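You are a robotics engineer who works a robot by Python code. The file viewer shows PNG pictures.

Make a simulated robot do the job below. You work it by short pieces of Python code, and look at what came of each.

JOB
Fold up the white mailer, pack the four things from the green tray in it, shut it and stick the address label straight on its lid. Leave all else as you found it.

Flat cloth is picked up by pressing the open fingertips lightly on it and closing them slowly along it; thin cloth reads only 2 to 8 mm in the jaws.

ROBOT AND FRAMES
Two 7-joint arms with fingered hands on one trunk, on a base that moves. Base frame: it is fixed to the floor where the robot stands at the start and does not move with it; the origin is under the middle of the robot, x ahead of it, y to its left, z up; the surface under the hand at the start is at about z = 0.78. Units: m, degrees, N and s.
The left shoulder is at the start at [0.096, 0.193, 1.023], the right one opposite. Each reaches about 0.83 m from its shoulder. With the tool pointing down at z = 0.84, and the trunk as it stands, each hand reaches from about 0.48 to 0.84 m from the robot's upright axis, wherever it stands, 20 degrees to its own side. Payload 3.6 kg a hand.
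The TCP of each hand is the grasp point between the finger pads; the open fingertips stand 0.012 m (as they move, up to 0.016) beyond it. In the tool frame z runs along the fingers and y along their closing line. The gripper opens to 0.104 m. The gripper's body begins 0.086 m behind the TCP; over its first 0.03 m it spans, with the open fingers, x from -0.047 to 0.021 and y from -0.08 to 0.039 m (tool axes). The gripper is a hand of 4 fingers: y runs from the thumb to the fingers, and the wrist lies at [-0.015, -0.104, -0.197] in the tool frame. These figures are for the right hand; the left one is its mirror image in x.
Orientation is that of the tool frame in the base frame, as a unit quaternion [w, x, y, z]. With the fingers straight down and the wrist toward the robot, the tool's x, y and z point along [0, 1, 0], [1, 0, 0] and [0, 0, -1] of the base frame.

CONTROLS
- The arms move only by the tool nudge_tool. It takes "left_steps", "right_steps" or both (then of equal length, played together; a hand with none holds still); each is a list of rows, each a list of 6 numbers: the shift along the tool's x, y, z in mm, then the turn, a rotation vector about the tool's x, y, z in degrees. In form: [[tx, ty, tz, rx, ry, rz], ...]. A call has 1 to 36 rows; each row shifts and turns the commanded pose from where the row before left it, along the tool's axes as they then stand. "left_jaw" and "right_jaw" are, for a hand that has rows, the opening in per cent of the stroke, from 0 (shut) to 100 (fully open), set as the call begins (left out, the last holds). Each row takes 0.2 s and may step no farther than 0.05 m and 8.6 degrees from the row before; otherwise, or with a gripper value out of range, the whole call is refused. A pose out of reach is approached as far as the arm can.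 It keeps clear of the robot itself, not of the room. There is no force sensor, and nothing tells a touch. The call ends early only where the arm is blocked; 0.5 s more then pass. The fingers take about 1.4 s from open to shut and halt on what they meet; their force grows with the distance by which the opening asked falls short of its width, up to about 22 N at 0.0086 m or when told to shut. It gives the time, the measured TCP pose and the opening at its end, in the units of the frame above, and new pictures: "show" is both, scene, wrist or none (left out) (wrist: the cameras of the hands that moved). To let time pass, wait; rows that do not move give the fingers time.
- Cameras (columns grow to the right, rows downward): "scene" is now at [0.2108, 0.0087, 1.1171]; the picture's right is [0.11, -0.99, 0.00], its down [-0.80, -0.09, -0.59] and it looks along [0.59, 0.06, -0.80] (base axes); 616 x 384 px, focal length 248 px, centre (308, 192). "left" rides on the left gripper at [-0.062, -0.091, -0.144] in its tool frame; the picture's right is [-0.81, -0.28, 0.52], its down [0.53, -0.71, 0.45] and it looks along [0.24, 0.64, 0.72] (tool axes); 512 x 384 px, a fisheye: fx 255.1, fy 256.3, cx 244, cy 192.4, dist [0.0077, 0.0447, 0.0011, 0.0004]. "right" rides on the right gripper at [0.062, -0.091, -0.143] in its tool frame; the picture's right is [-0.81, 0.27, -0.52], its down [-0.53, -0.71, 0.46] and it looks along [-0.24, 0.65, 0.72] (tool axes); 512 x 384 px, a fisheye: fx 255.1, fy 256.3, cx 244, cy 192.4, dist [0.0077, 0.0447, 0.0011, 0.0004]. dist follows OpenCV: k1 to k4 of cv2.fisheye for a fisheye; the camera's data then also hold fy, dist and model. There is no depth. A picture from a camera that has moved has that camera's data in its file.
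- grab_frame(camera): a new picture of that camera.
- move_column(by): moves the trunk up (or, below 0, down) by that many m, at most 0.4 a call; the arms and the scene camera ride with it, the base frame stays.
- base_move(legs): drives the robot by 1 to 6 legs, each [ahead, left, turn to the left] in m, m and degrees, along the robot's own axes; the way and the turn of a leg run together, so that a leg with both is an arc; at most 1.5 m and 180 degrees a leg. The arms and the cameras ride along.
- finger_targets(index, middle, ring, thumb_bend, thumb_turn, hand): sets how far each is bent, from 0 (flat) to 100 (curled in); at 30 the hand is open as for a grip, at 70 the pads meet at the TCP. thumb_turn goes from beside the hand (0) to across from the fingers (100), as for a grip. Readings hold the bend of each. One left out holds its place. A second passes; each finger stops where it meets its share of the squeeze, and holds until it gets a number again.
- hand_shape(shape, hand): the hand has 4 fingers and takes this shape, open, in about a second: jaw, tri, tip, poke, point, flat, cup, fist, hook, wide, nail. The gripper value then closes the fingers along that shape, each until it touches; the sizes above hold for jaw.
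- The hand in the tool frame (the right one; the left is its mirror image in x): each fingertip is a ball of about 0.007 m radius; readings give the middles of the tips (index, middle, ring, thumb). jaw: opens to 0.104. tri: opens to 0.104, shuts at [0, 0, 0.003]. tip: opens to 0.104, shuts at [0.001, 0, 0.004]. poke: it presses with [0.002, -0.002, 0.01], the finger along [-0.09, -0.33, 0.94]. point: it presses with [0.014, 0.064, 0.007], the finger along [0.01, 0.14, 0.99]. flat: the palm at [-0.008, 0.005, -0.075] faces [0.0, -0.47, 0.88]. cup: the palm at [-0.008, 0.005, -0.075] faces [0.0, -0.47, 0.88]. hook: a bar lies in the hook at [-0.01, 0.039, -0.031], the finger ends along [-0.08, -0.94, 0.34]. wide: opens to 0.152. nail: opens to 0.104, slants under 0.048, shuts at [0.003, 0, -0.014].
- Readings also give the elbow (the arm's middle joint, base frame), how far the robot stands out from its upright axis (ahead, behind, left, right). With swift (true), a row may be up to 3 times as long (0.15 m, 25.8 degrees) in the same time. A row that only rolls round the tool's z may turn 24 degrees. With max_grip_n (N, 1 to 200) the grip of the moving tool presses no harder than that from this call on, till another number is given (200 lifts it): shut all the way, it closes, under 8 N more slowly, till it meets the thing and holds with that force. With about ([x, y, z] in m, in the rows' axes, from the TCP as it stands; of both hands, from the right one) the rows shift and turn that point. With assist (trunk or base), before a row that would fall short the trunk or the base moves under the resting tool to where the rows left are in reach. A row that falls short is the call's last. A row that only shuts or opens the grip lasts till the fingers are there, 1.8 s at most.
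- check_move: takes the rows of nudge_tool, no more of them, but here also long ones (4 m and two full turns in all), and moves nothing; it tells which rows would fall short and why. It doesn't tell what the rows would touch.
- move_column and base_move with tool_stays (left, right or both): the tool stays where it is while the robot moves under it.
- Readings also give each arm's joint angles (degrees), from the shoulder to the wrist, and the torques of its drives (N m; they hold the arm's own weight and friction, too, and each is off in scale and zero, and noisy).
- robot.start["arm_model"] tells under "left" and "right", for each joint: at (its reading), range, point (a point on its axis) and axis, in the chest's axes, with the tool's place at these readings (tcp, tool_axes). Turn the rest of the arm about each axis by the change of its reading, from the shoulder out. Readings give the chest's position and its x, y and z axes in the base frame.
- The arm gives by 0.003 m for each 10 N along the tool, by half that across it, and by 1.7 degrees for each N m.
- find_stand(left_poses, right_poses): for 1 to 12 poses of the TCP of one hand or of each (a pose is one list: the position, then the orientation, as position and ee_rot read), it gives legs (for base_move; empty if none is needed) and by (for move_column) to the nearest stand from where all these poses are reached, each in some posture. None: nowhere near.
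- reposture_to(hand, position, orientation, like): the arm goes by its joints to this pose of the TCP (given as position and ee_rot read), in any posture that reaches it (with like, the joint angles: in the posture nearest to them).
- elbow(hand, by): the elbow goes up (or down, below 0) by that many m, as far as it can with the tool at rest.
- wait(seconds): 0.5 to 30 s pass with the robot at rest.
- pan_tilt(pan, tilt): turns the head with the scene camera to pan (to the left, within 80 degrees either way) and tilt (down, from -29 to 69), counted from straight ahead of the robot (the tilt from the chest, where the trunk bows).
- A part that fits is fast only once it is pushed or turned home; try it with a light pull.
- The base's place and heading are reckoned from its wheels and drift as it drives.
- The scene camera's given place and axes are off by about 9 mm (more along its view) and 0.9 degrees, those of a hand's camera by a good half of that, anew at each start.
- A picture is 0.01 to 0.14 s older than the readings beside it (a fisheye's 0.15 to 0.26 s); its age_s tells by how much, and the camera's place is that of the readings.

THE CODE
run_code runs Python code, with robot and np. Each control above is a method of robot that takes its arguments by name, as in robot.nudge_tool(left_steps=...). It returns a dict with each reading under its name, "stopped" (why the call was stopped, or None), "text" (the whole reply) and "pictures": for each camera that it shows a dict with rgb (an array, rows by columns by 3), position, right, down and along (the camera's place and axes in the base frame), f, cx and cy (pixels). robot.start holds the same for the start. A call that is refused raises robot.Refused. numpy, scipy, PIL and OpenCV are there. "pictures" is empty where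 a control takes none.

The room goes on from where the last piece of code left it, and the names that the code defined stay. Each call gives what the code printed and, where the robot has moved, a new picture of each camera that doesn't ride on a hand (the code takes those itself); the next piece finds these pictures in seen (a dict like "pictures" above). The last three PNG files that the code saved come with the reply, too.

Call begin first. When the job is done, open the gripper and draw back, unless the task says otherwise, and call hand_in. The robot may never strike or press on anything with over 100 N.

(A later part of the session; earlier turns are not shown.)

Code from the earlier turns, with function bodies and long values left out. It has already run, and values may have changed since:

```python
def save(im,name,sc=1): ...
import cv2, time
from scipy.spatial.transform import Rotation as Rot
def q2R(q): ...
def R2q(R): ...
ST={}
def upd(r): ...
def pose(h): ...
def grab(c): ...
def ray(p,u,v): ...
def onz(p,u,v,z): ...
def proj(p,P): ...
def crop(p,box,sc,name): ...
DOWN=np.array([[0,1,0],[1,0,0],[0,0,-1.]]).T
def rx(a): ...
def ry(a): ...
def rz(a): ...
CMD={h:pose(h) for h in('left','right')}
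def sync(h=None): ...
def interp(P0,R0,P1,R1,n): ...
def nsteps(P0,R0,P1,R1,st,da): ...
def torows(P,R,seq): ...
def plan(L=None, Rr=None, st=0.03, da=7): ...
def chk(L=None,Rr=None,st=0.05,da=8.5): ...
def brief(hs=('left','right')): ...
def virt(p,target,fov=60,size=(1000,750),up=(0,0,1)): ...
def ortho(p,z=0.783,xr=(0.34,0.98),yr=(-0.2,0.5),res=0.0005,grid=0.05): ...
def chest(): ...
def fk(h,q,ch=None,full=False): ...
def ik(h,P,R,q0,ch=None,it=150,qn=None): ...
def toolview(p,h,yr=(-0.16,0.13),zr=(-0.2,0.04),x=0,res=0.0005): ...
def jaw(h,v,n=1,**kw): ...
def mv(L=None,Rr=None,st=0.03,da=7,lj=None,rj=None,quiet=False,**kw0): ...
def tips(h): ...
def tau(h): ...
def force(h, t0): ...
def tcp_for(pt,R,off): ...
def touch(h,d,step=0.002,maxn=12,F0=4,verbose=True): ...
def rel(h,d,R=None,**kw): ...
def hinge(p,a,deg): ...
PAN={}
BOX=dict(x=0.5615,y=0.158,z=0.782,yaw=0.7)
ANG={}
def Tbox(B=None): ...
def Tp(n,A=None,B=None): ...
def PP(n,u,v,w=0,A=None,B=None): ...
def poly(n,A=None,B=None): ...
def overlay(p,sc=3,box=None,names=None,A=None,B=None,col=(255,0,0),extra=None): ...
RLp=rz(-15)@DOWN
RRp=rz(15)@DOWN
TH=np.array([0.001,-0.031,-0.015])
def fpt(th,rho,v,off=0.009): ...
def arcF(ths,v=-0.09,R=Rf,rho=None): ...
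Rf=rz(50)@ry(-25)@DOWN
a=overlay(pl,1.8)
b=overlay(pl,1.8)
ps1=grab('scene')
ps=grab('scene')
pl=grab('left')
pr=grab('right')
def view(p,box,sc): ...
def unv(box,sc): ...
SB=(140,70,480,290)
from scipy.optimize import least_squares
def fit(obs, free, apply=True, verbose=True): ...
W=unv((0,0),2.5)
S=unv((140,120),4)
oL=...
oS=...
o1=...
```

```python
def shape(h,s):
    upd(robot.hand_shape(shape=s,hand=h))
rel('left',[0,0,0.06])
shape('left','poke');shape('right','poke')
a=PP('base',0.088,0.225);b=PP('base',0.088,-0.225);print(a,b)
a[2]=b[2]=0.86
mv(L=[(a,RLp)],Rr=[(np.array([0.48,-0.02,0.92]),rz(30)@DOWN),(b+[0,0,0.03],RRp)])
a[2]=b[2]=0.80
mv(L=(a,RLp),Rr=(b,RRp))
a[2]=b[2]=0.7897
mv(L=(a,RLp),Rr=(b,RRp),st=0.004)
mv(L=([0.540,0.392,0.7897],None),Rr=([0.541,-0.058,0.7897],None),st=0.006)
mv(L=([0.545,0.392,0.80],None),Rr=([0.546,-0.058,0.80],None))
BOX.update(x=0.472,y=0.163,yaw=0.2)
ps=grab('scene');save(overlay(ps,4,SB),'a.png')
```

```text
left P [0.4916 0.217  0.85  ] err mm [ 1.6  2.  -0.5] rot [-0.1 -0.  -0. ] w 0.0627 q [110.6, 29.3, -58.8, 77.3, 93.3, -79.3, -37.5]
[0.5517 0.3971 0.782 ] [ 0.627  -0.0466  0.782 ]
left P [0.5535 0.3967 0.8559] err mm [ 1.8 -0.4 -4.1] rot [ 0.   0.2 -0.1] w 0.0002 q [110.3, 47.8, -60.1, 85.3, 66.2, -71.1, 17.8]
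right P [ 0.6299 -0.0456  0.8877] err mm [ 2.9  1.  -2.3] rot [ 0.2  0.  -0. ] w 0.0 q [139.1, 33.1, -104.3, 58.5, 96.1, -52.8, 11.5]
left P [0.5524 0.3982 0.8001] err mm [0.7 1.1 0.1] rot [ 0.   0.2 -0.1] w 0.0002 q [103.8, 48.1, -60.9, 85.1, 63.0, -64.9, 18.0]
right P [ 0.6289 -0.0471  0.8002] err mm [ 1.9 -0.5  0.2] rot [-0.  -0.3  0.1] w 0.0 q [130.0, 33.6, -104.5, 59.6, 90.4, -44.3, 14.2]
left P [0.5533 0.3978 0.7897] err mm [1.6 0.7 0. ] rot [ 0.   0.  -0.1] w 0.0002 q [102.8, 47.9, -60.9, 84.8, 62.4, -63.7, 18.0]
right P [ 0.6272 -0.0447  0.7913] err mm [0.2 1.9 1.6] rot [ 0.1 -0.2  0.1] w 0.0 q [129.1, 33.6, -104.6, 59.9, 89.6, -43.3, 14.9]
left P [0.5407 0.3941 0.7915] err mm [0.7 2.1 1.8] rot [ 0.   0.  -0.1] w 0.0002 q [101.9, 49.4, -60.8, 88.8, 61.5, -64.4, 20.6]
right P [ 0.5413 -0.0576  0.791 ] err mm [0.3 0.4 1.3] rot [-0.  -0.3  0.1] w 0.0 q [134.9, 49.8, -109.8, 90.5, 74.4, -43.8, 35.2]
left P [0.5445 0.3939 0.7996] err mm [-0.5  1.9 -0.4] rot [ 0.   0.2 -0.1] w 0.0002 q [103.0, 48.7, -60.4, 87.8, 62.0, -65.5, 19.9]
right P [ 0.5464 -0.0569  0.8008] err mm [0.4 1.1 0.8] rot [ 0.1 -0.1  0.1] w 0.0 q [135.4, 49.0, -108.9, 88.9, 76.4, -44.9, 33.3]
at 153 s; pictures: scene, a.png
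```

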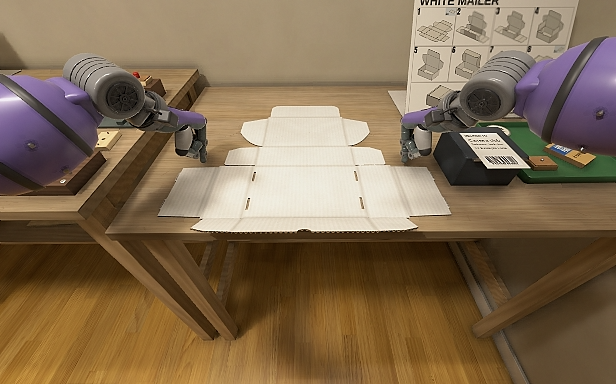

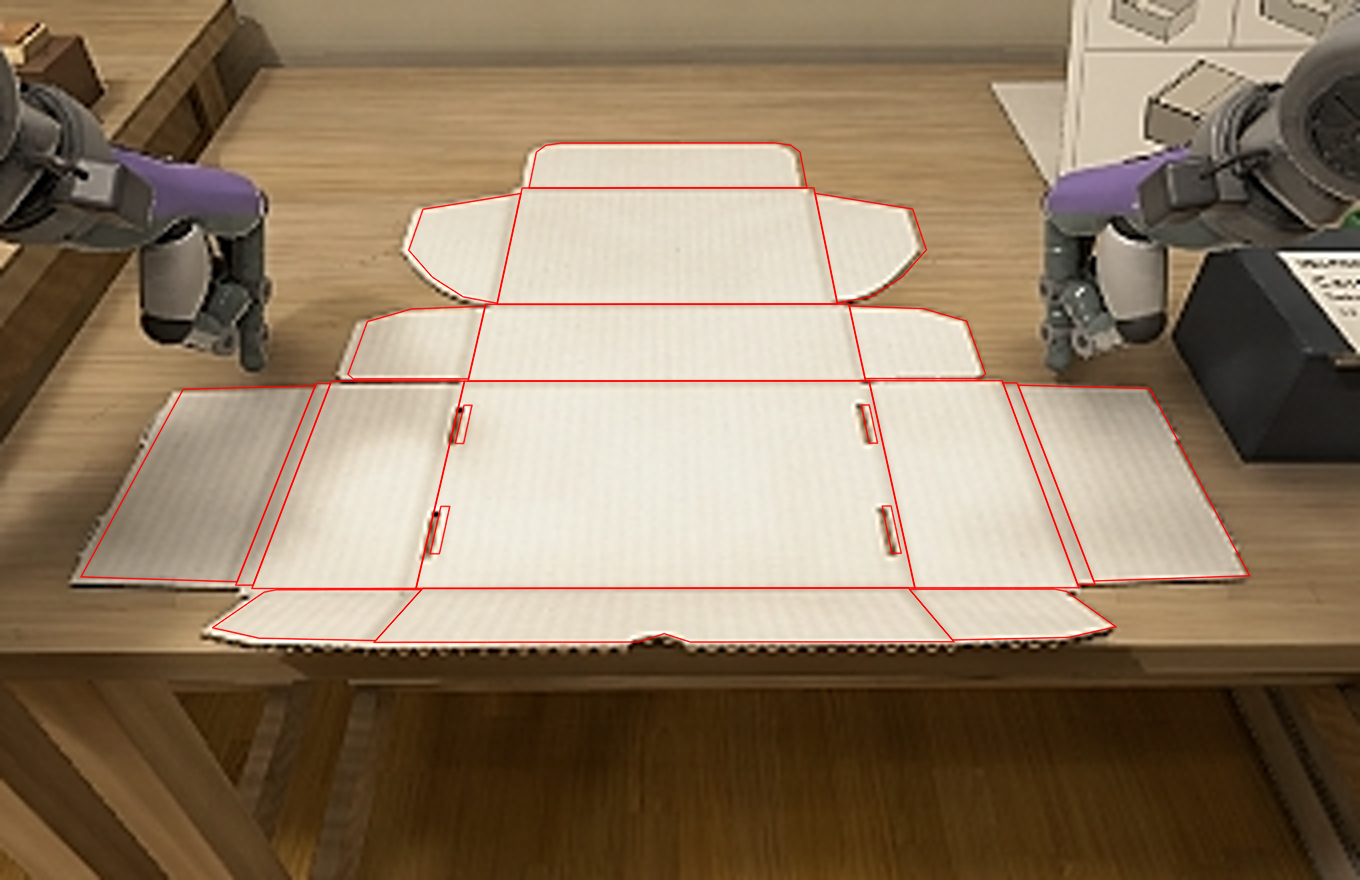

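```python
BOX.update(x=0.471,y=0.166,yaw=0.1,z=0.7825);ANG['front']=33
CAL=[]
def mir(P,R,yc=0.16):
    M=np.diag([1,-1,1.]);P=np.array(P,float).copy();P[1]=2*yc-P[1]
    return P,M@R@np.diag([-1,1,1.])
for P,R in[([0.54,-0.03,0.90],rz(10)@DOWN),([0.60,0.02,0.86],rz(40)@DOWN),([0.50,0.02,0.88],rz(70)@DOWN),([0.56,0.04,0.97],rz(20)@ry(10)@DOWN)]:
    mv(L=[(CMD['left'][0]*[1,1,0]+[0,0,0.89],None),mir(P,R)],Rr=[(CMD['right'][0]*[1,1,0]+[0,0,0.89],None),(P,R)],quiet=True)
    robot.wait(seconds=0.5)
    CAL+=[('left',grab('left')),('right',grab('right')),('scene',grab('scene'))]
save(np.vstack([np.hstack([overlay(CAL[3*i+j][1],1) for j in(0,1,2)]) for i in range(4)]),'a.png')
```

```text
at 162 s; pictures: scene, a.png
```

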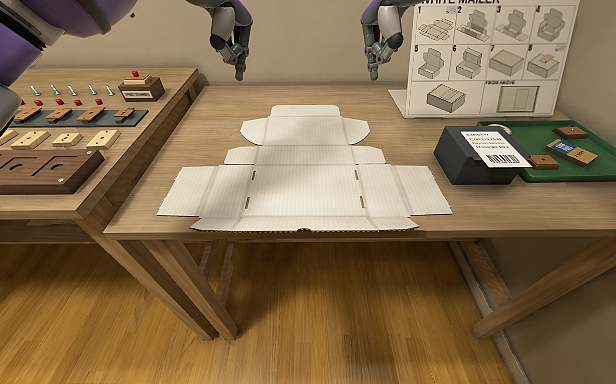

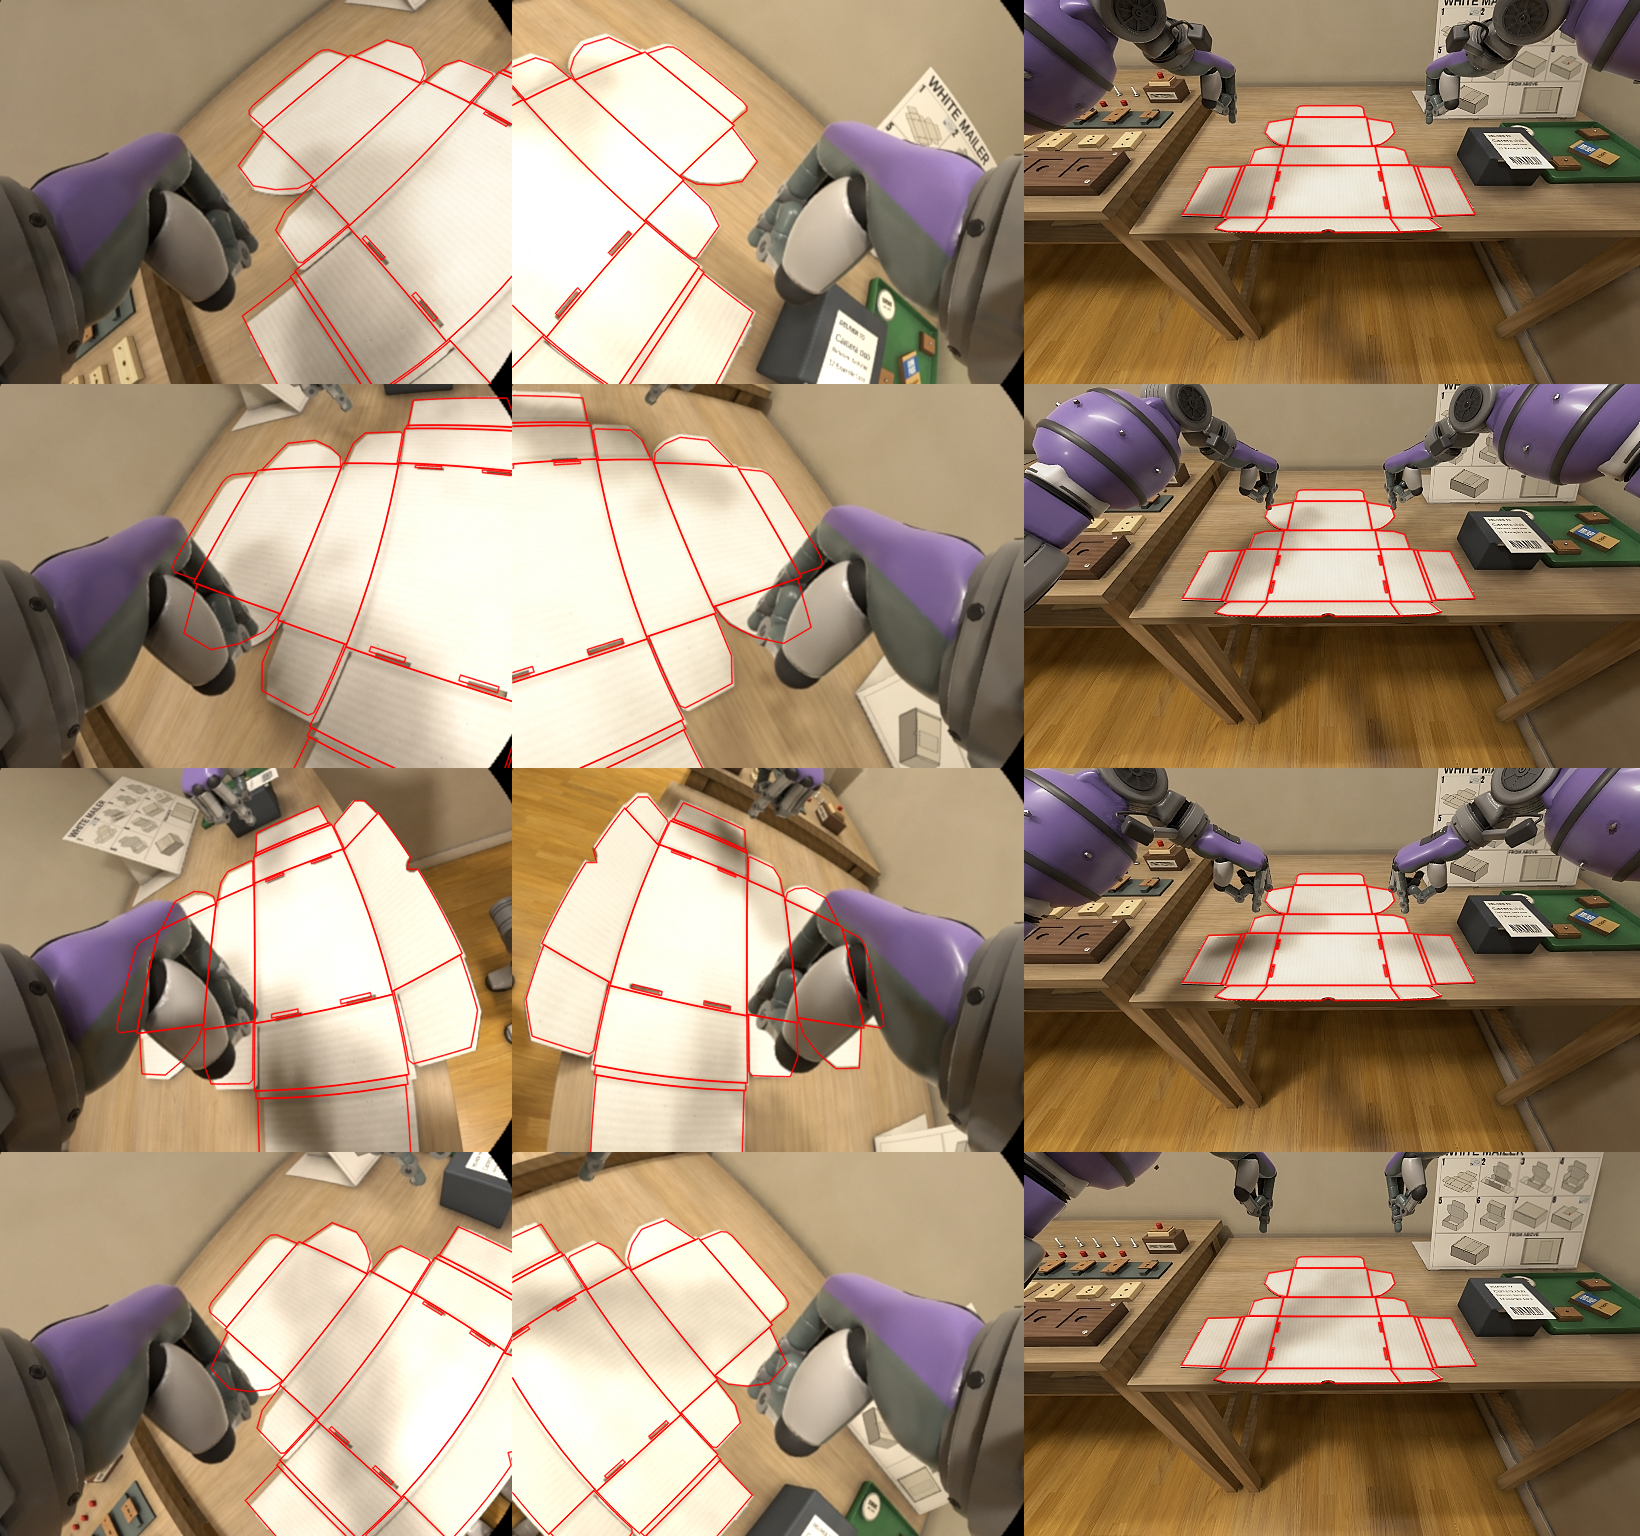

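```python
from scipy.ndimage import map_coordinates,gaussian_filter
CORR={c:np.zeros(6) for c in('left','right','scene')}
def corr(p,c,x=None):
    x=CORR[c] if x is None else x
    q=dict(p); A=np.stack([p['right'],p['down'],p['along']],1)
    A2=A@Rot.from_rotvec(np.radians(x[:3])).as_matrix()
    q['position']=p['position']+A@x[3:]/1000; q['right'],q['down'],q['along']=A2.T
    return q
# segments: a,b (white on the left when going a->b is not assumed; n is the outward normal), id
SEG=[]
def add(a,b,n,i):
    for s in(1,-1):
        A=np.array([a[0],a[1]*s]);B=np.array([b[0],b[1]*s]);d=(B-A)/np.linalg.norm(B-A);N=np.array([d[1],-d[0]])
        if N@np.array([n[0],n[1]*s])<0:N=-N
        for t in np.linspace(0,1,max(2,int(np.linalg.norm(B-A)/0.008))): SEG.append((A+(B-A)*t,N,i))
add((.365,0),(.365,.075),(1,0),0);add((.303,.1),(.345,.1),(0,1),1);add((.268,.162),(.284,.114),(1,0),2);add((.218,.171),(.259,.171),(0,1),3)
add((.087,.181),(.126,.181),(0,1),4);add((.1455,.15),(.1473,.125),(1,0),5);add((.0707,.205),(.0683,.263),(1,0),6);add((-.0707,.205),(-.0683,.263),(-1,0),6)
add((-.016,.27),(.016,.27),(0,1),7)
for u0,u1 in((-.049,-.028),(.028,.049)):
    add((u0,.1068),(u1,.1068),(0,1),8);add((u0,.1112),(u1,.1112),(0,-1),9)
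SP=np.array([s[0] for s in SEG]);SN=np.array([s[1] for s in SEG]);SI=np.array([s[2] for s in SEG])
def segw(x,off):
    B=dict(x=x[0],y=x[1],yaw=x[2],z=0.7825);T=Tbox(B)
    Q=SP+SN*off[SI][:,None]/1000
    f=lambda Q:(np.c_[Q,np.zeros(len(Q)),np.ones(len(Q))]@T.T)[:,:3]
    return f(Q),f(Q+SN*0.001)
xb=np.array([0.471,0.166,0.1]);off=np.zeros(10)
ims=CAL+[]
for it,rng in enumerate((6,4,3,2.5)):
    M=[]
    for k,(c,p) in enumerate(ims):
        q=corr(p,c);a,b=segw(xb,off);ua=proj(q,a);ub=proj(q,b)
        # image normal of the edge
        T=Tbox(dict(x=xb[0],y=xb[1],yaw=xb[2],z=0.7825)); tg=np.c_[SN[:,1],-SN[:,0],np.zeros(len(SN))]@T[:3,:3].T
        ut=proj(q,a+tg*0.001)-ua;ut/=np.linalg.norm(ut,axis=1)[:,None];n=np.c_[ut[:,1],-ut[:,0]];n*=np.sign(((ub-ua)*n).sum(1))[:,None]
        g=gaussian_filter(p['rgb'][...,2].astype(float),0.6);H,Wd=g.shape
        ts=np.arange(-rng-1,rng+1.01,0.25)
        for i in range(len(ua)):
            if not(8<ua[i,0]<Wd-8 and 8<ua[i,1]<H-8):continue
            L=ua[i]+ts[:,None]*n[i];v=map_coordinates(g,[L[:,1],L[:,0]],order=1);d=-np.gradient(v)*4
            j=4+np.argmax(d[4:-4])
            if d[j]>12 and v[:j].max()>140 and 4<j<len(ts)-5: M.append((k,i,L[j],n[i]))
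    K=np.array([m[0] for m in M]);I=np.array([m[1] for m in M]);U=np.array([m[2] for m in M]);N=np.array([m[3] for m in M])
    def res(z,parts=False):
        a,_=segw(z[:3],z[3:13]);out=np.zeros(len(M))
        for k,(c,p) in enumerate(ims):
            j={'left':0,'right':1,'scene':2}[c];s=K==k
            out[s]=((proj(corr(p,c,z[13+6*j:19+6*j]),a[I[s]])-U[s])*N[s]).sum(1)
        if parts:return out
        pri=np.r_[z[3:13]/3,z[13:25]/np.tile([.4,.4,.4,3,3,3],2),z[25:]/np.array([.6,.6,.6,5,5,7])]
        return np.r_[out/1.5,pri]
    z0=np.r_[xb,off,CORR['left'],CORR['right'],CORR['scene']]
    s=least_squares(res,z0,loss='soft_l1',x_scale=np.r_[.001,.001,np.ones(29)]);z=s.x
    xb=z[:3];off=z[3:13];CORR['left'],CORR['right'],CORR['scene']=z[13:19],z[19:25],z[25:]
    o=res(z,True);print(len(M),np.median(np.abs(o)).round(2),xb,off.round(1),{k:v.round(2) for k,v in CORR.items()})
print([round(float(np.median(np.abs(o[K==k]))),2) for k in range(len(ims))])
BOX.update(x=xb[0],y=xb[1],yaw=xb[2])
save(np.hstack([overlay(corr(CAL[j][1],CAL[j][0]),2) for j in(6,7)]),'a.png')
```

```text
995 0.21 [0.4686 0.1646 0.6323] [-0.7  0.1  0.9 -0.   2.  -0.6  0.2  1.4  0.6 -0.6] {'left': array([ 0.2 , -0.59,  0.39,  1.33, -3.92,  0.11]), 'right': array([-0.13,  0.77, -0.16, -5.36,  1.5 ,  2.62]), 'scene': array([-0.14, -0.08, -0.11,  2.36, -0.53, -1.46])}
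1027 0.21 [0.4683 0.1647 0.7047] [-0.9  0.2  0.6 -0.1  2.  -0.6  0.3  1.1  0.5 -0.6] {'left': array([ 0.16, -0.59,  0.39,  1.38, -3.92,  0.11]), 'right': array([-0.11,  0.76, -0.23, -5.76,  1.36,  2.75]), 'scene': array([-0.12, -0.09, -0.16,  2.22, -0.19, -1.4 ])}
1025 0.24 [0.4684 0.1647 0.689 ] [-1.   0.2  0.5 -0.1  2.  -0.6  0.3  1.1  0.5 -0.6] {'left': array([ 0.18, -0.59,  0.39,  1.38, -3.92,  0.22]), 'right': array([-0.11,  0.75, -0.21, -5.68,  1.4 ,  2.84]), 'scene': array([-0.14, -0.09, -0.15,  2.34, -0.38, -1.42])}
1024 0.24 [0.4683 0.1647 0.6919] [-0.9  0.2  0.6 -0.1  2.  -0.6  0.3  1.1  0.6 -0.6] {'left': array([ 0.17, -0.58,  0.39,  1.32, -3.95,  0.13]), 'right': array([-0.12,  0.76, -0.21, -5.7 ,  1.39,  2.72]), 'scene': array([-0.14, -0.07, -0.15,  2.1 , -0.36, -1.52])}
[0.23, 0.26, 0.02, 0.49, 0.27, 0.22, 0.23, 0.29, 0.02, 0.24, 0.48, 0.04]
at 162 s; pictures: none, as the robot has not moved
```

```python
def grab(c):
    return corr(robot.grab_frame(camera=c)['pictures'][c],c)
for n in('fearL','fearR','bearL','bearR'):
    PAN[n]=PAN[n][:3]+([(a,np.sign(b)*(abs(b)+0.002) if abs(b)>0.17 else b) for a,b in PAN[n][3]],)
for n in('inL','inR'):
    PAN[n]=PAN[n][:3]+([(a,np.sign(b)*0.271 if abs(b)>0.26 else b) for a,b in PAN[n][3]],)
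shape('left','jaw');shape('right','nail')
RL=rz(-80)@DOWN
h=PP('base',0.110,0.035)
p_=fpt(33,0.063,-0.03)
w=[(tcp_for([0.38,0.06,0.89],Rf,TH),Rf),(tcp_for([0.308,p_[1],0.85],Rf,TH),Rf),(tcp_for([0.312,p_[1],0.80],Rf,TH),Rf),(tcp_for(p_-[0,0,0.006],Rf,TH),Rf)]
chk(L=[(h+[0,0,0.08],RL),(h+[0,0,0.008],RL)],Rr=None);chk(Rr=w)
```

```text
every row is in reach
left fingertips at the last pose, as now bent (base frame): [[0.582, 0.144, 0.787], [0.598, 0.146, 0.786], [0.615, 0.149, 0.79], [0.567, 0.26, 0.788]]
every row is in reach
right fingertips at the last pose, as now bent (base frame): [[0.394, 0.2, 0.826], [0.351, 0.136, 0.844], [0.36, 0.121, 0.85], [0.325, 0.118, 0.777]]
at 166 s; pictures: scene
```

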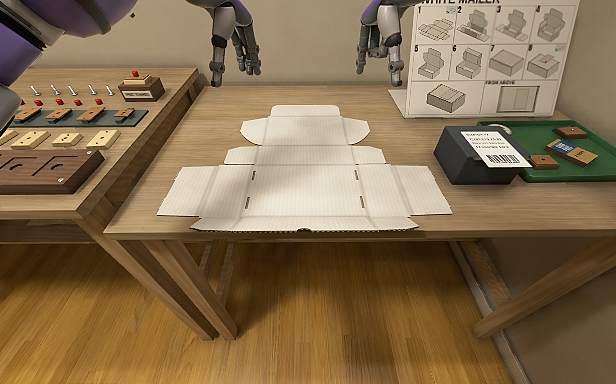

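```python
mv(L=[(h+[0,0.03,0.10],RL),(h+[0,0,0.025],RL)],Rr=[([0.48,0.02,0.93],rz(35)@ry(-12)@DOWN),w[0]],lj=50,rj=45)
mv(L=(h+[0,0,0.007],RL),st=0.005)
mv(Rr=w[1:3]);mv(Rr=w[3:],st=0.01)
def seesaw(a,fa,v=-0.03,rho=0.062):
    Q=PP('front',-0.075-rho,v,-0.009,A={'front':fa});H=PP('base',0.075,v)
    ax=Tbox()[:3,1]
    return H+Rot.from_rotvec(ax*np.radians(a)).apply(Q-H)
mv(Rr=[(tcp_for(seesaw(a,33+min(a,8)),Rf,TH),Rf) for a in(0,4,8,15,25)],st=0.008)
ps=grab('scene');pl=grab('left');pr=grab('right')
save(pl['rgb'],'l.png',2);save(pr['rgb'],'r.png',2)
```

```text
left P [0.5764 0.2033 0.8069] err mm [-1.5  2.3 -0.6] rot [-0.   0.2 -0.1] w 0.0518 q [114.9, 8.6, -51.5, 34.0, 85.2, -81.2, -61.8]
right P [0.4015 0.0866 0.889 ] err mm [-1.4  0.9 -0.5] rot [-0.2 -0.3  0.2] w 0.0469 q [131.1, 65.0, -95.1, 128.7, 65.0, -29.0, 29.1]
left P [0.5771 0.2008 0.7947] err mm [-0.8 -0.2  5.2] rot [-0.2 -0.1 -0.1] w 0.0521 q [113.6, 8.4, -51.3, 33.6, 84.9, -80.0, -62.9]
right P [0.335  0.1571 0.7996] err mm [ 0.1 -1.7  0.1] rot [-0.  -0.3  0. ] w 0.0469 q [107.8, 54.6, -91.1, 138.9, 21.1, -41.9, 58.8]
right P [0.3568 0.1596 0.8038] err mm [-2.1  0.8  1. ] rot [-0.  -0.2  0.1] w 0.0469 q [110.8, 53.2, -92.3, 134.4, 24.3, -38.8, 57.5]
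right P [0.3965 0.1612 0.8977] err mm [-0.7  1.9 -0.7] rot [-0.  -0.2  0.1] w 0.0477 q [129.2, 51.4, -90.9, 129.0, 50.4, -38.4, 48.3]
at 178 s; pictures: scene, l.png, r.png
```

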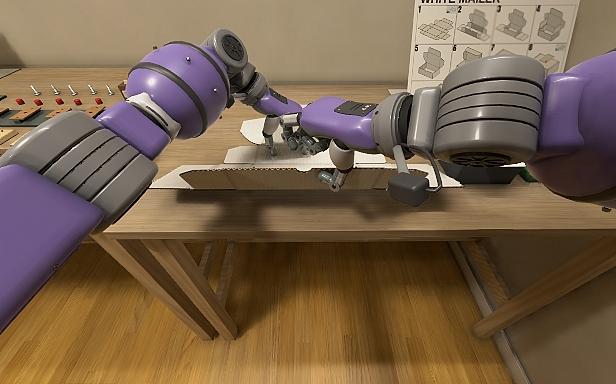

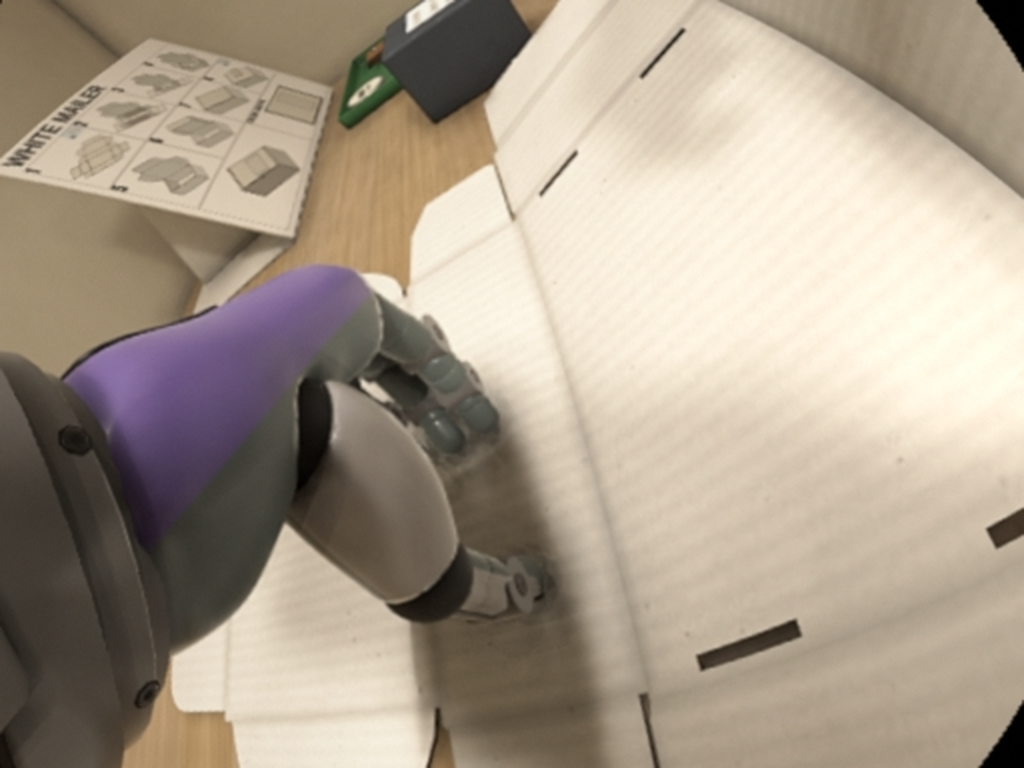

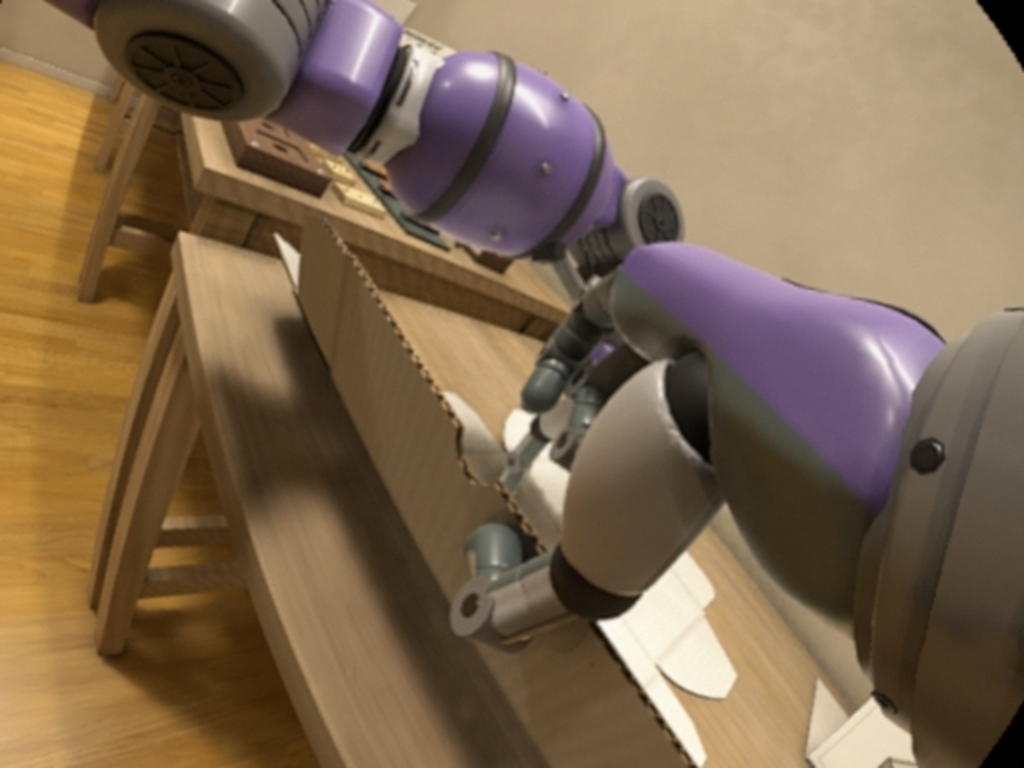

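```python
p,r,pts,axs=fk('left',ST['left_joint angles'],None,True); print(pts)
E,Wr=pts[3],pts[5]
for t in np.linspace(0,1,6): print(t,E+(Wr-E)*t,proj(ps,E+(Wr-E)*t),proj(pr,E+(Wr-E)*t)*2)
def tri(obs):
    A=np.zeros((3,3));b=np.zeros(3)
    for p,(u,v) in obs:
        d=ray(p,u,v);M=np.eye(3)-np.outer(d,d);A+=M;b+=M@p['position']
    X=np.linalg.solve(A,b); return X,[round(float(np.linalg.norm(proj(p,X)-np.array(uv))),1) for p,uv in obs]
X,e=tri([(ps,(166,96)),(pr,(500/2,152/2))]);print(X,e,np.linalg.norm(X-pr['position'])*50/255)
print(tri([(ps,(177,175)),(pr,(305/2,222/2))]))
```

```text
[[-0.0147  0.2819  1.0222]
 [-0.0148  0.3499  1.0222]
 [ 0.0753  0.3638  1.001 ]
 [ 0.2931  0.3736  0.9688]
 [ 0.3893  0.3667  0.9635]
 [ 0.574   0.3073  0.99  ]
 [ 0.5799  0.2745  0.9463]]
0.0 [0.2931 0.3736 0.9688] [ 89.6436 174.4294] [222.0877   2.9452]
0.2 [0.3492 0.3603 0.973 ] [129.7197 139.0885] [328.0761  53.4232]
0.4 [0.4054 0.3471 0.9773] [160.6335 111.8273] [422.5194 103.3421]
0.6000000000000001 [0.4616 0.3338 0.9815] [185.2048  90.1593] [502.898  150.3312]
0.8 [0.5178 0.3206 0.9858] [205.2038  72.5233] [568.8161 192.4222]
1.0 [0.574  0.3073 0.99  ] [221.7981  57.8897] [621.7815 228.7963]
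[0.4807 0.3682 0.973 ] [6.4, 7.1] 0.06960982080258139
(array([0.3866, 0.3533, 0.8855]), [0.2, 0.3])
at 178 s; pictures: none, as the robot has not moved
```

```python
mv(Rr=[(tcp_for(seesaw(a,33+min(a,8)),Rf,TH),Rf) for a in(15,8,4,0)]+[w[3],w[2],w[1]],st=0.01)
mv(L=[(h+[0,0,0.04],RL),([0.52,0.27,0.88],RL)],Rr=[w[0],([0.45,0.03,0.89],rz(50)@ry(-10)@DOWN)])
r=upd(robot.move_column(by=0.15));sync();print(r['text'])
ps=grab('scene');print(ps['position']);save(overlay(ps,2),'a.png')
```

```text
right P [0.3319 0.1586 0.8493] err mm [ 1.  -0.2 -0.2] rot [-0.  -0.2  0.1] w 0.0469 q [117.0, 55.0, -89.2, 142.0, 32.1, -45.2, 58.1]
left P [0.5219 0.2715 0.8807] err mm [1.9 1.5 0.7] rot [-0.1 -0.1 -0. ] w 0.0522 q [112.4, 27.8, -49.3, 65.2, 91.1, -89.5, -47.1]
right P [0.4518 0.0324 0.8893] err mm [ 1.8  2.4 -0.7] rot [ 0.4  0.1 -0. ] w 0.0469 q [138.6, 58.9, -98.0, 109.5, 96.7, -42.9, 0.2]
time: 187.4
left_position: [0.5204, 0.2712, 1.0278]
left_ee_rot: [0.002, 0.996, 0.087, 0.0]
left_width: 0.0522
left_shape: jaw
left_bend: [50.0, 50.0, 50.0, 50.0, 100.0]
left_fingertips: [[-0.0052, 0.0329, 0.0042], [0.0112, 0.0332, 0.0043], [0.0285, 0.0331, -0.0002], [0.0005, -0.0342, 0.0027]]
left_joint angles: [102.4, 17.2, -31.7, 54.0, 74.3, -98.8, -53.6]
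left_joint torques: [21.78, 0.64, 3.78, 1.44, 0.54, 0.44, -0.04]
left_elbow: [0.2588, 0.4271, 1.1096]
right_position: [0.451, 0.0296, 1.0379]
right_ee_rot: [0.028, 0.339, 0.936, 0.085]
right_width: 0.0469
right_shape: nail
right_bend: [61.0, 93.0, 95.0, 39.0, 100.0]
right_fingertips: [[0.0011, 0.0297, -0.0137], [-0.0086, -0.0037, -0.0472], [-0.0245, -0.0072, -0.0554], [0.0012, -0.0305, -0.015]]
right_joint angles: [97.0, 50.2, -52.2, 102.9, 83.9, -66.0, -3.6]
right_joint torques: [15.02, 2.64, 6.97, 1.17, -0.05, 0.79, 0.07]
right_elbow: [0.1692, -0.2607, 1.1053]
trunk travel left (down, up): [-0.4, 0.136]
robot x, y, heading: [-0.1098, 0.16, 0.2]
stands out: [0.683, 0.26, 0.342, 0.495]
chest position: [-0.0569, 0.1585, 1.1767]
chest axes: [[0.881, 0.0017, -0.4731], [-0.0019, 1.0, 0.0], [0.4731, 0.0009, 0.881]]
head pan, tilt: [0.0, 45.1]
[0.0742 0.1561 1.2798]
at 187 s; pictures: scene, a.png
```

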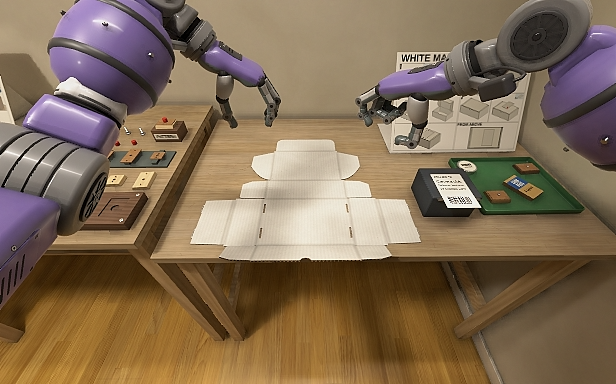

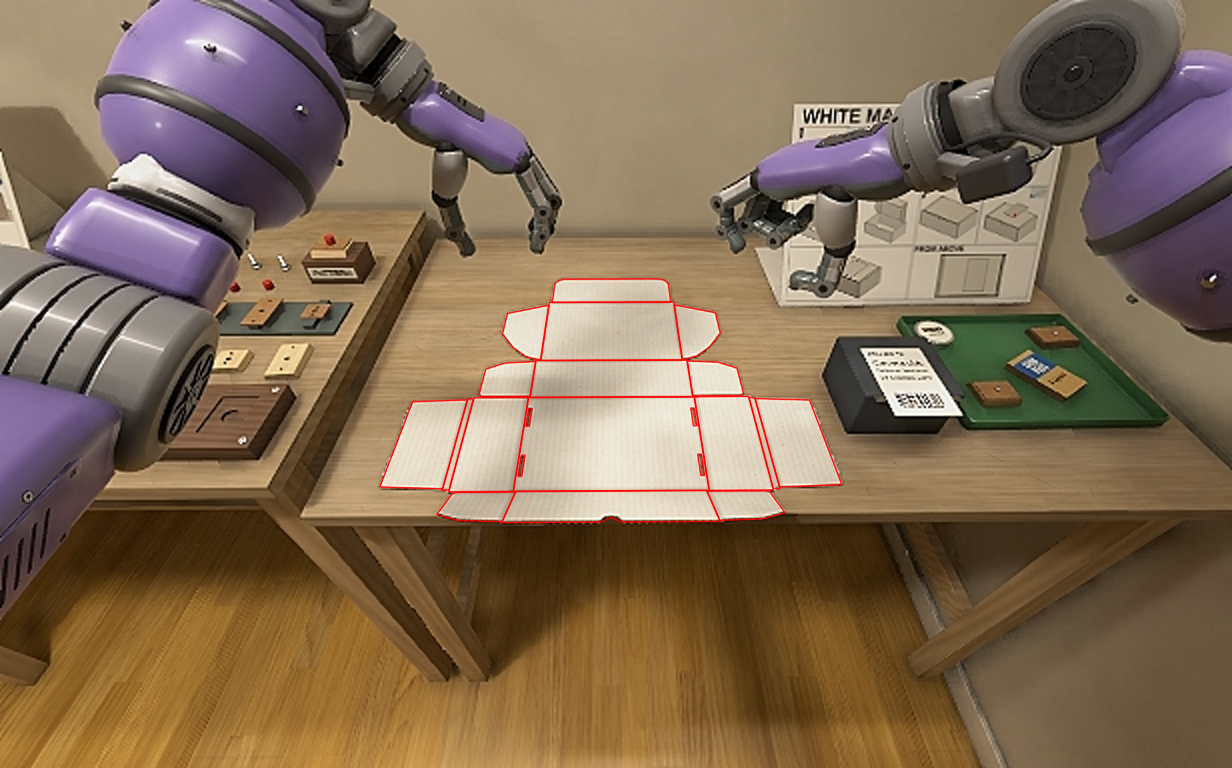

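```python
r=upd(robot.base_move(legs=[[0.09,0,0]]));sync();print(ST['robot x, y, heading'],ST['chest position'])
robot.pan_tilt(pan=0,tilt=55)
def spheres(h,q=None,P=None,R=None,ft=None):
    S=[]
    if q is not None:
        p,r,pts,axs=fk(h,q,None,True)
        if P is None: P,R=p,r
        Sh,E,Wr=pts[1],pts[3],pts[5];d=(E-Wr)/np.linalg.norm(E-Wr)
        S+=[('upper',Sh+(E-Sh)*t,0.06) for t in(.3,.6,1)]+[('fore',Wr+d*0.115,0.075),('fore2',Wr+d*0.2,0.05),('fore3',Wr+d*0.05,0.05)]
    m=1 if h=='right' else -1
    T=lambda x,y,z:P+R@np.array([m*x,y,z])
    S+=[('wrist',T(-.015,-.104,-.197),0.047),('cuff',T(-.015,-.06,-.14),0.037),('cam',T(.066,-.1,-.155),0.025),('camarm',T(.03,-.08,-.15),0.015)]
    for x in(-.027,.0):
        S+=[('palm',T(x,-.03,-.112),0.022),('palm',T(x,-.005,-.098),0.021),('palm',T(x,.02,-.08),0.02)]
    S+=[('thumb0',T(0,-.028,-.072),0.016)]
    ft=np.array(ft if ft is not None else ST[h+'_fingertips'])*[m,1,1]
    for i,n in enumerate(('index','middle','ring')):
        b=np.array([[.008,.035,-.068],[-.011,.038,-.066],[-.03,.033,-.068]][i])
        if ft[i,2]<-0.035: S+=[(n,T(b[0],.033,-.036),0.008),(n,T(b[0],.004,-.036),0.008)]
        else: S+=[(n,T(*(b+(ft[i]-b)*t+[0,.006*(t<1),0])),0.008) for t in(.4,.7,1)]
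    b=np.array([0,-.028,-.072]);S+=[('thumb',T(*(b+(ft[3]-b)*t+[0,-.012*(t<1),0])),0.009) for t in(.4,.7,1)]
    return S
def ptpoly(X,n,A=None,B=None):
    T=Tp(n,A,B);l=T[:3,:3].T@(X-T[:3,3])
    d=cv2.pointPolygonTest((np.array(PAN[n][3])*1000).astype('float32'),(float(l[0]*1000),float(l[1]*1000)),True)/1000
    return np.hypot(max(0,-d),l[2])
def clear(h,P,R,A=None,B=None,q0=None,thr=0.02,skip=('base',),ft=None,pr=True):
    q,e=ik(h,np.array(P,float),R,q0 if q0 is not None else ST[h+'_joint angles'])
    out={}
    for nm,X,r in spheres(h,q,np.array(P,float),R,ft):
        for n in PAN:
            if n.startswith('slot') or n in skip: continue
            d=ptpoly(X,n,A,B)-r
            if d<thr: out[(nm,n)]=min(out.get((nm,n),1),d)
    if pr: print(h,'ik %.4f'%e,q.round(0),{a+'-'+b:round(v*1000) for (a,b),v in out.items()})
    return q,out
def armgap(qL,qR,ftL=None,ftR=None):
    o=[(np.linalg.norm(X-Y)-r-s,a,b) for a,X,r in spheres('left',qL,ft=ftL) for b,Y,s in spheres('right',qR,ft=ftR)]
    d=min(o);return (round(d[0]*1000),d[1],d[2])
mv(L=([0.56,0.24,0.90],RL),Rr=([0.42,0.05,0.92],Rf))
r=upd(robot.elbow(hand='left',by=0.1));print(ST['left_elbow'],ST['left_joint angles'],ST['right_elbow'],ST['right_joint angles'])
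ps=grab('scene');save(overlay(ps,3,(100,60,520,330)),'a.png')
chk(L=[(h+[0,0,0.007],RL)]);chk(Rr=w[1:]+[(tcp_for(seesaw(a,33+min(a,8)),Rf,TH),Rf) for a in(0,8,25,40,55)])
```

```text
[-0.0181, 0.1585, 0.4] [0.0333, 0.158, 1.1763]
left P [0.5565 0.2381 0.899 ] err mm [-3.5 -1.9 -1. ] rot [-0.2 -0.1 -0.1] w 0.0522 q [79.9, 21.0, -32.5, 76.8, 70.7, -89.4, -47.8]
right P [0.4168 0.0524 0.9206] err mm [-3.2  2.4  0.6] rot [ 0.2 -0.3 -0.3] w 0.0469 q [59.8, 70.3, -50.4, 133.4, 52.8, -27.9, 15.0]
[0.3124, 0.5083, 1.0992] [102.8, 35.3, -77.4, 76.9, 102.8, -62.9, -46.2] [0.1328, -0.3197, 1.0677] [59.8, 70.3, -50.4, 133.4, 52.9, -27.9, 15.0]
every row is in reach
left fingertips at the last pose, as now bent (base frame): [[0.575, 0.167, 0.787], [0.592, 0.17, 0.787], [0.608, 0.173, 0.791], [0.569, 0.234, 0.788]]
every row is in reach
right fingertips at the last pose, as now bent (base frame): [[0.489, 0.178, 0.994], [0.468, 0.137, 1.009], [0.476, 0.122, 1.015], [0.453, 0.135, 0.969]]
at 194 s; pictures: scene, a.png
```

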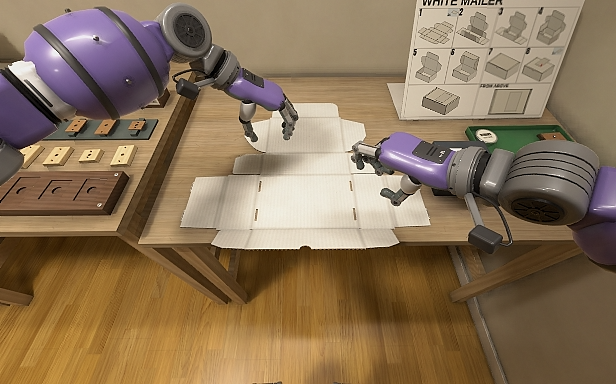

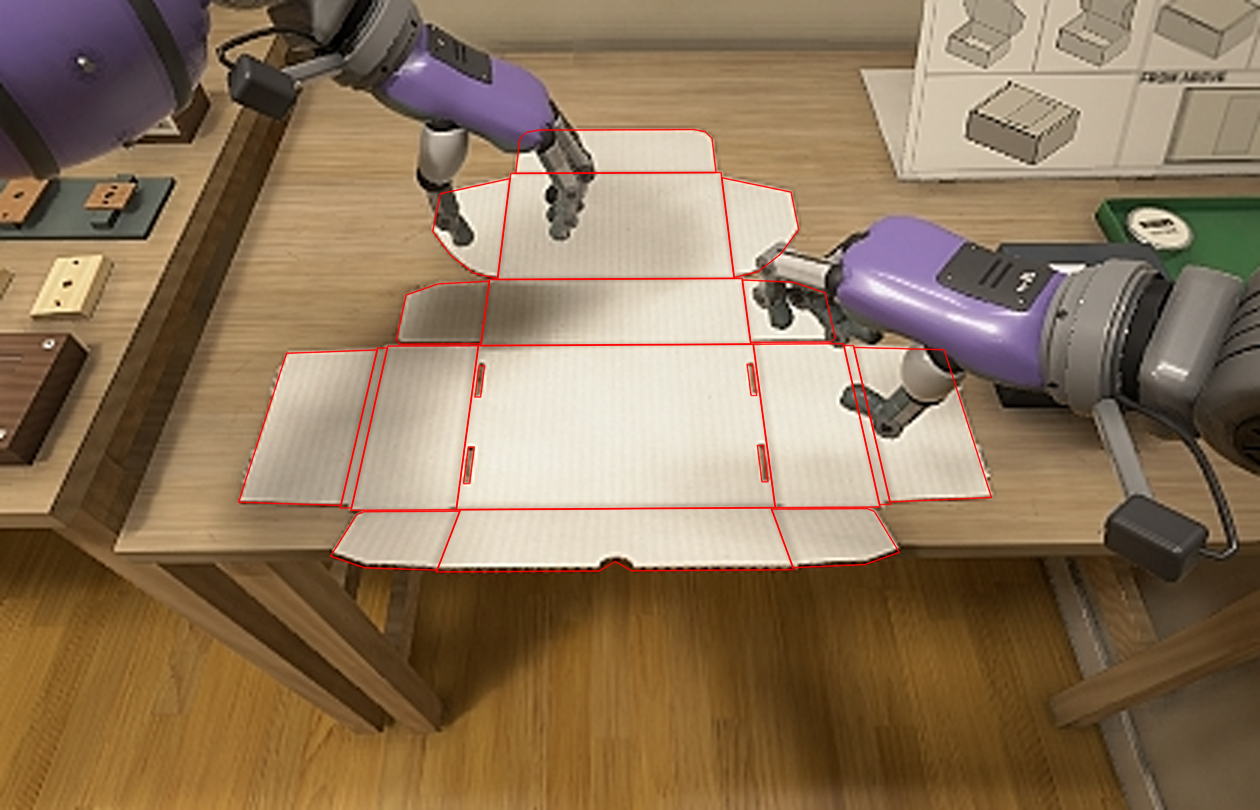

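```python
def resync(hs=('left','right')):
    def q(row):
        r=robot.check_move(**{h+'_steps':[row] for h in hs})
        return {h:np.array(r[h+' fingertips at the last pose, as now bent (base frame)']) for h in hs}
    a=q([0]*6);b=q([400,0,0,0,0,0]);c=q([0,400,0,0,0,0])
    for h in hs:
        x=(b[h]-a[h]).mean(0)/0.4;y=(c[h]-a[h]).mean(0)/0.4
        U,_,Vt=np.linalg.svd(np.stack([x,y,np.cross(x,y)],1));R=U@Vt
        if abs(np.linalg.norm(x)-1)>0.01 or abs(np.linalg.norm(y)-1)>0.01: print('odd',x,y);R=pose(h)[1]
        P=(a[h]-np.array(ST[h+'_fingertips'])@R.T).mean(0)
        print(h,'resync mm',((P-CMD[h][0])*1000).round(1),np.degrees(Rot.from_matrix(R@CMD[h][1].T).as_rotvec()).round(2))
        CMD[h]=(P,R)
resync()
mv(L=[(h+[0,0,0.025],RL)])
upd(robot.elbow(hand='left',by=0.06));print(ST['left_elbow'],ST['left_joint angles'])
def tipped(a):
    B=dict(BOX);H=PP('base',0.075,0);B['pitch']=a
    c=H-rz(BOX['yaw'])@ry(a)@np.array([0.075,0,0]);B['x'],B['y'],B['z']=c
    return dict(front=41,back=a),B
for a in(40,50,55):
    A,B=tipped(a);qL,_=clear('left',h+[0,0,0.012],RL,A,B,skip=('back','lid'),thr=0.03)
    qR,_=clear('right',tcp_for(seesaw(a,41),Rf,TH),Rf,A,B,skip=());print(armgap(qL,qR))
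```

```text
left resync mm [-2.9 -0.5  1. ] [-0.14 -0.02 -0.07]
right resync mm [-1.7  0.7  0.3] [ 0.13 -0.1   0.05]
left P [0.5779 0.1997 0.8107] err mm [-0.  -1.3  3.2] rot [-0.2 -0.  -0.1] w 0.0523 q [96.0, 23.2, -79.1, 59.3, 102.0, -56.9, -55.9]
[0.3439, 0.4474, 1.1144] [109.1, 22.6, -107.0, 59.3, 128.8, -44.9, -63.2]
left ik 0.0000 [ 107.   22. -107.   58.  129.  -44.  -65.] {'index-base': 28, 'thumb-base': 22}
right ik 0.0000 [ 66.  45. -52. 132.  38. -51.  25.] {'middle-front': 18, 'thumb-front': 0}
(90, 'cam', 'index')
left ik 0.0000 [ 107.   22. -107.   58.  129.  -44.  -65.] {'fore-fearL': 12, 'cam-front': 26, 'cam-fearL': 24, 'index-base': 28, 'thumb-base': 22}
right ik 0.0000 [ 72.  43. -52. 127.  44. -51.  22.] {'middle-front': 18, 'thumb-front': 0}
(85, 'cam', 'index')
left ik 0.0000 [ 107.   22. -107.   58.  129.  -44.  -65.] {'fore-front': 28, 'fore-fearL': 0, 'cam-front': 12, 'cam-fearL': 10, 'index-base': 28, 'thumb-base': 22}
right ik 0.0001 [ 75.  42. -52. 124.  47. -51.  20.] {'middle-front': 18, 'thumb-front': 0}
(86, 'cam', 'index')
at 196 s; pictures: scene
```

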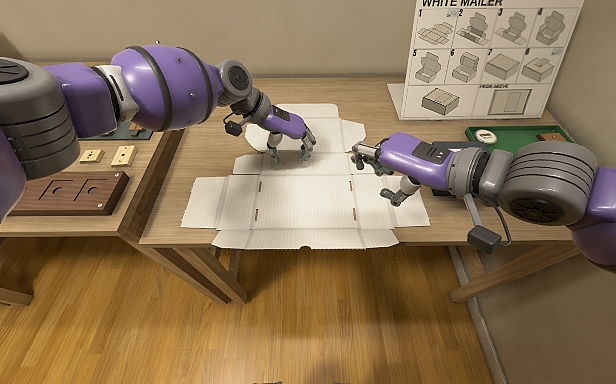

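```python
mv(L=(h+[0,0,0.0065],RL),st=0.005)
mv(Rr=w[1:3]);mv(Rr=w[3:],st=0.01)
mv(Rr=[(tcp_for(seesaw(a,33+min(a,8)),Rf,TH),Rf) for a in(0,4,8,15,25,35,43,51)],st=0.008)
ps=grab('scene');A,B=tipped(51);a1=overlay(ps,3,(100,60,520,330),A=A,B=B)
mv(Rr=[(tcp_for(seesaw(a,fa),Rf,TH),Rf) for a,fa in((43,40),(35,38),(28,35),(20,33),(12,33))],st=0.008)
ps=grab('scene');A,B=tipped(22);A['front']=33;a2=overlay(ps,3,(100,60,520,330),A=A,B=B)
save(np.vstack([a1,a2]),'a.png');pr=grab('right');save(overlay(pr,2,A=A,B=B),'r.png')
```

```text
left P [0.5783 0.2005 0.7951] err mm [ 0.4 -0.5  6.1] rot [-0.2 -0.1 -0. ] w 0.0523 q [107.9, 21.6, -108.3, 57.2, 131.0, -43.9, -65.9]
right P [0.3323 0.1594 0.8021] err mm [-2.6  0.6  2.6] rot [-0.2  0.2 -0.1] w 0.0469 q [35.7, 46.3, -55.4, 132.8, 6.9, -36.6, 27.5]
right P [0.3579 0.1576 0.8038] err mm [-1.  -1.2  1. ] rot [-0.2  0.2 -0.2] w 0.0469 q [40.7, 45.9, -55.9, 129.8, 12.0, -36.0, 26.2]
right P [0.4657 0.1585 0.9625] err mm [ 0.3 -1.6  1.6] rot [-0.2  0.2 -0.2] w 0.0472 q [72.7, 42.7, -51.4, 126.3, 45.3, -52.2, 21.5]
right P [0.3691 0.1583 0.8507] err mm [-0.6 -0.6  0. ] rot [-0.2  0.2 -0.2] w 0.0473 q [46.4, 46.8, -54.3, 134.9, 18.6, -42.9, 26.4]
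at 212 s; pictures: scene, a.png, r.png
```

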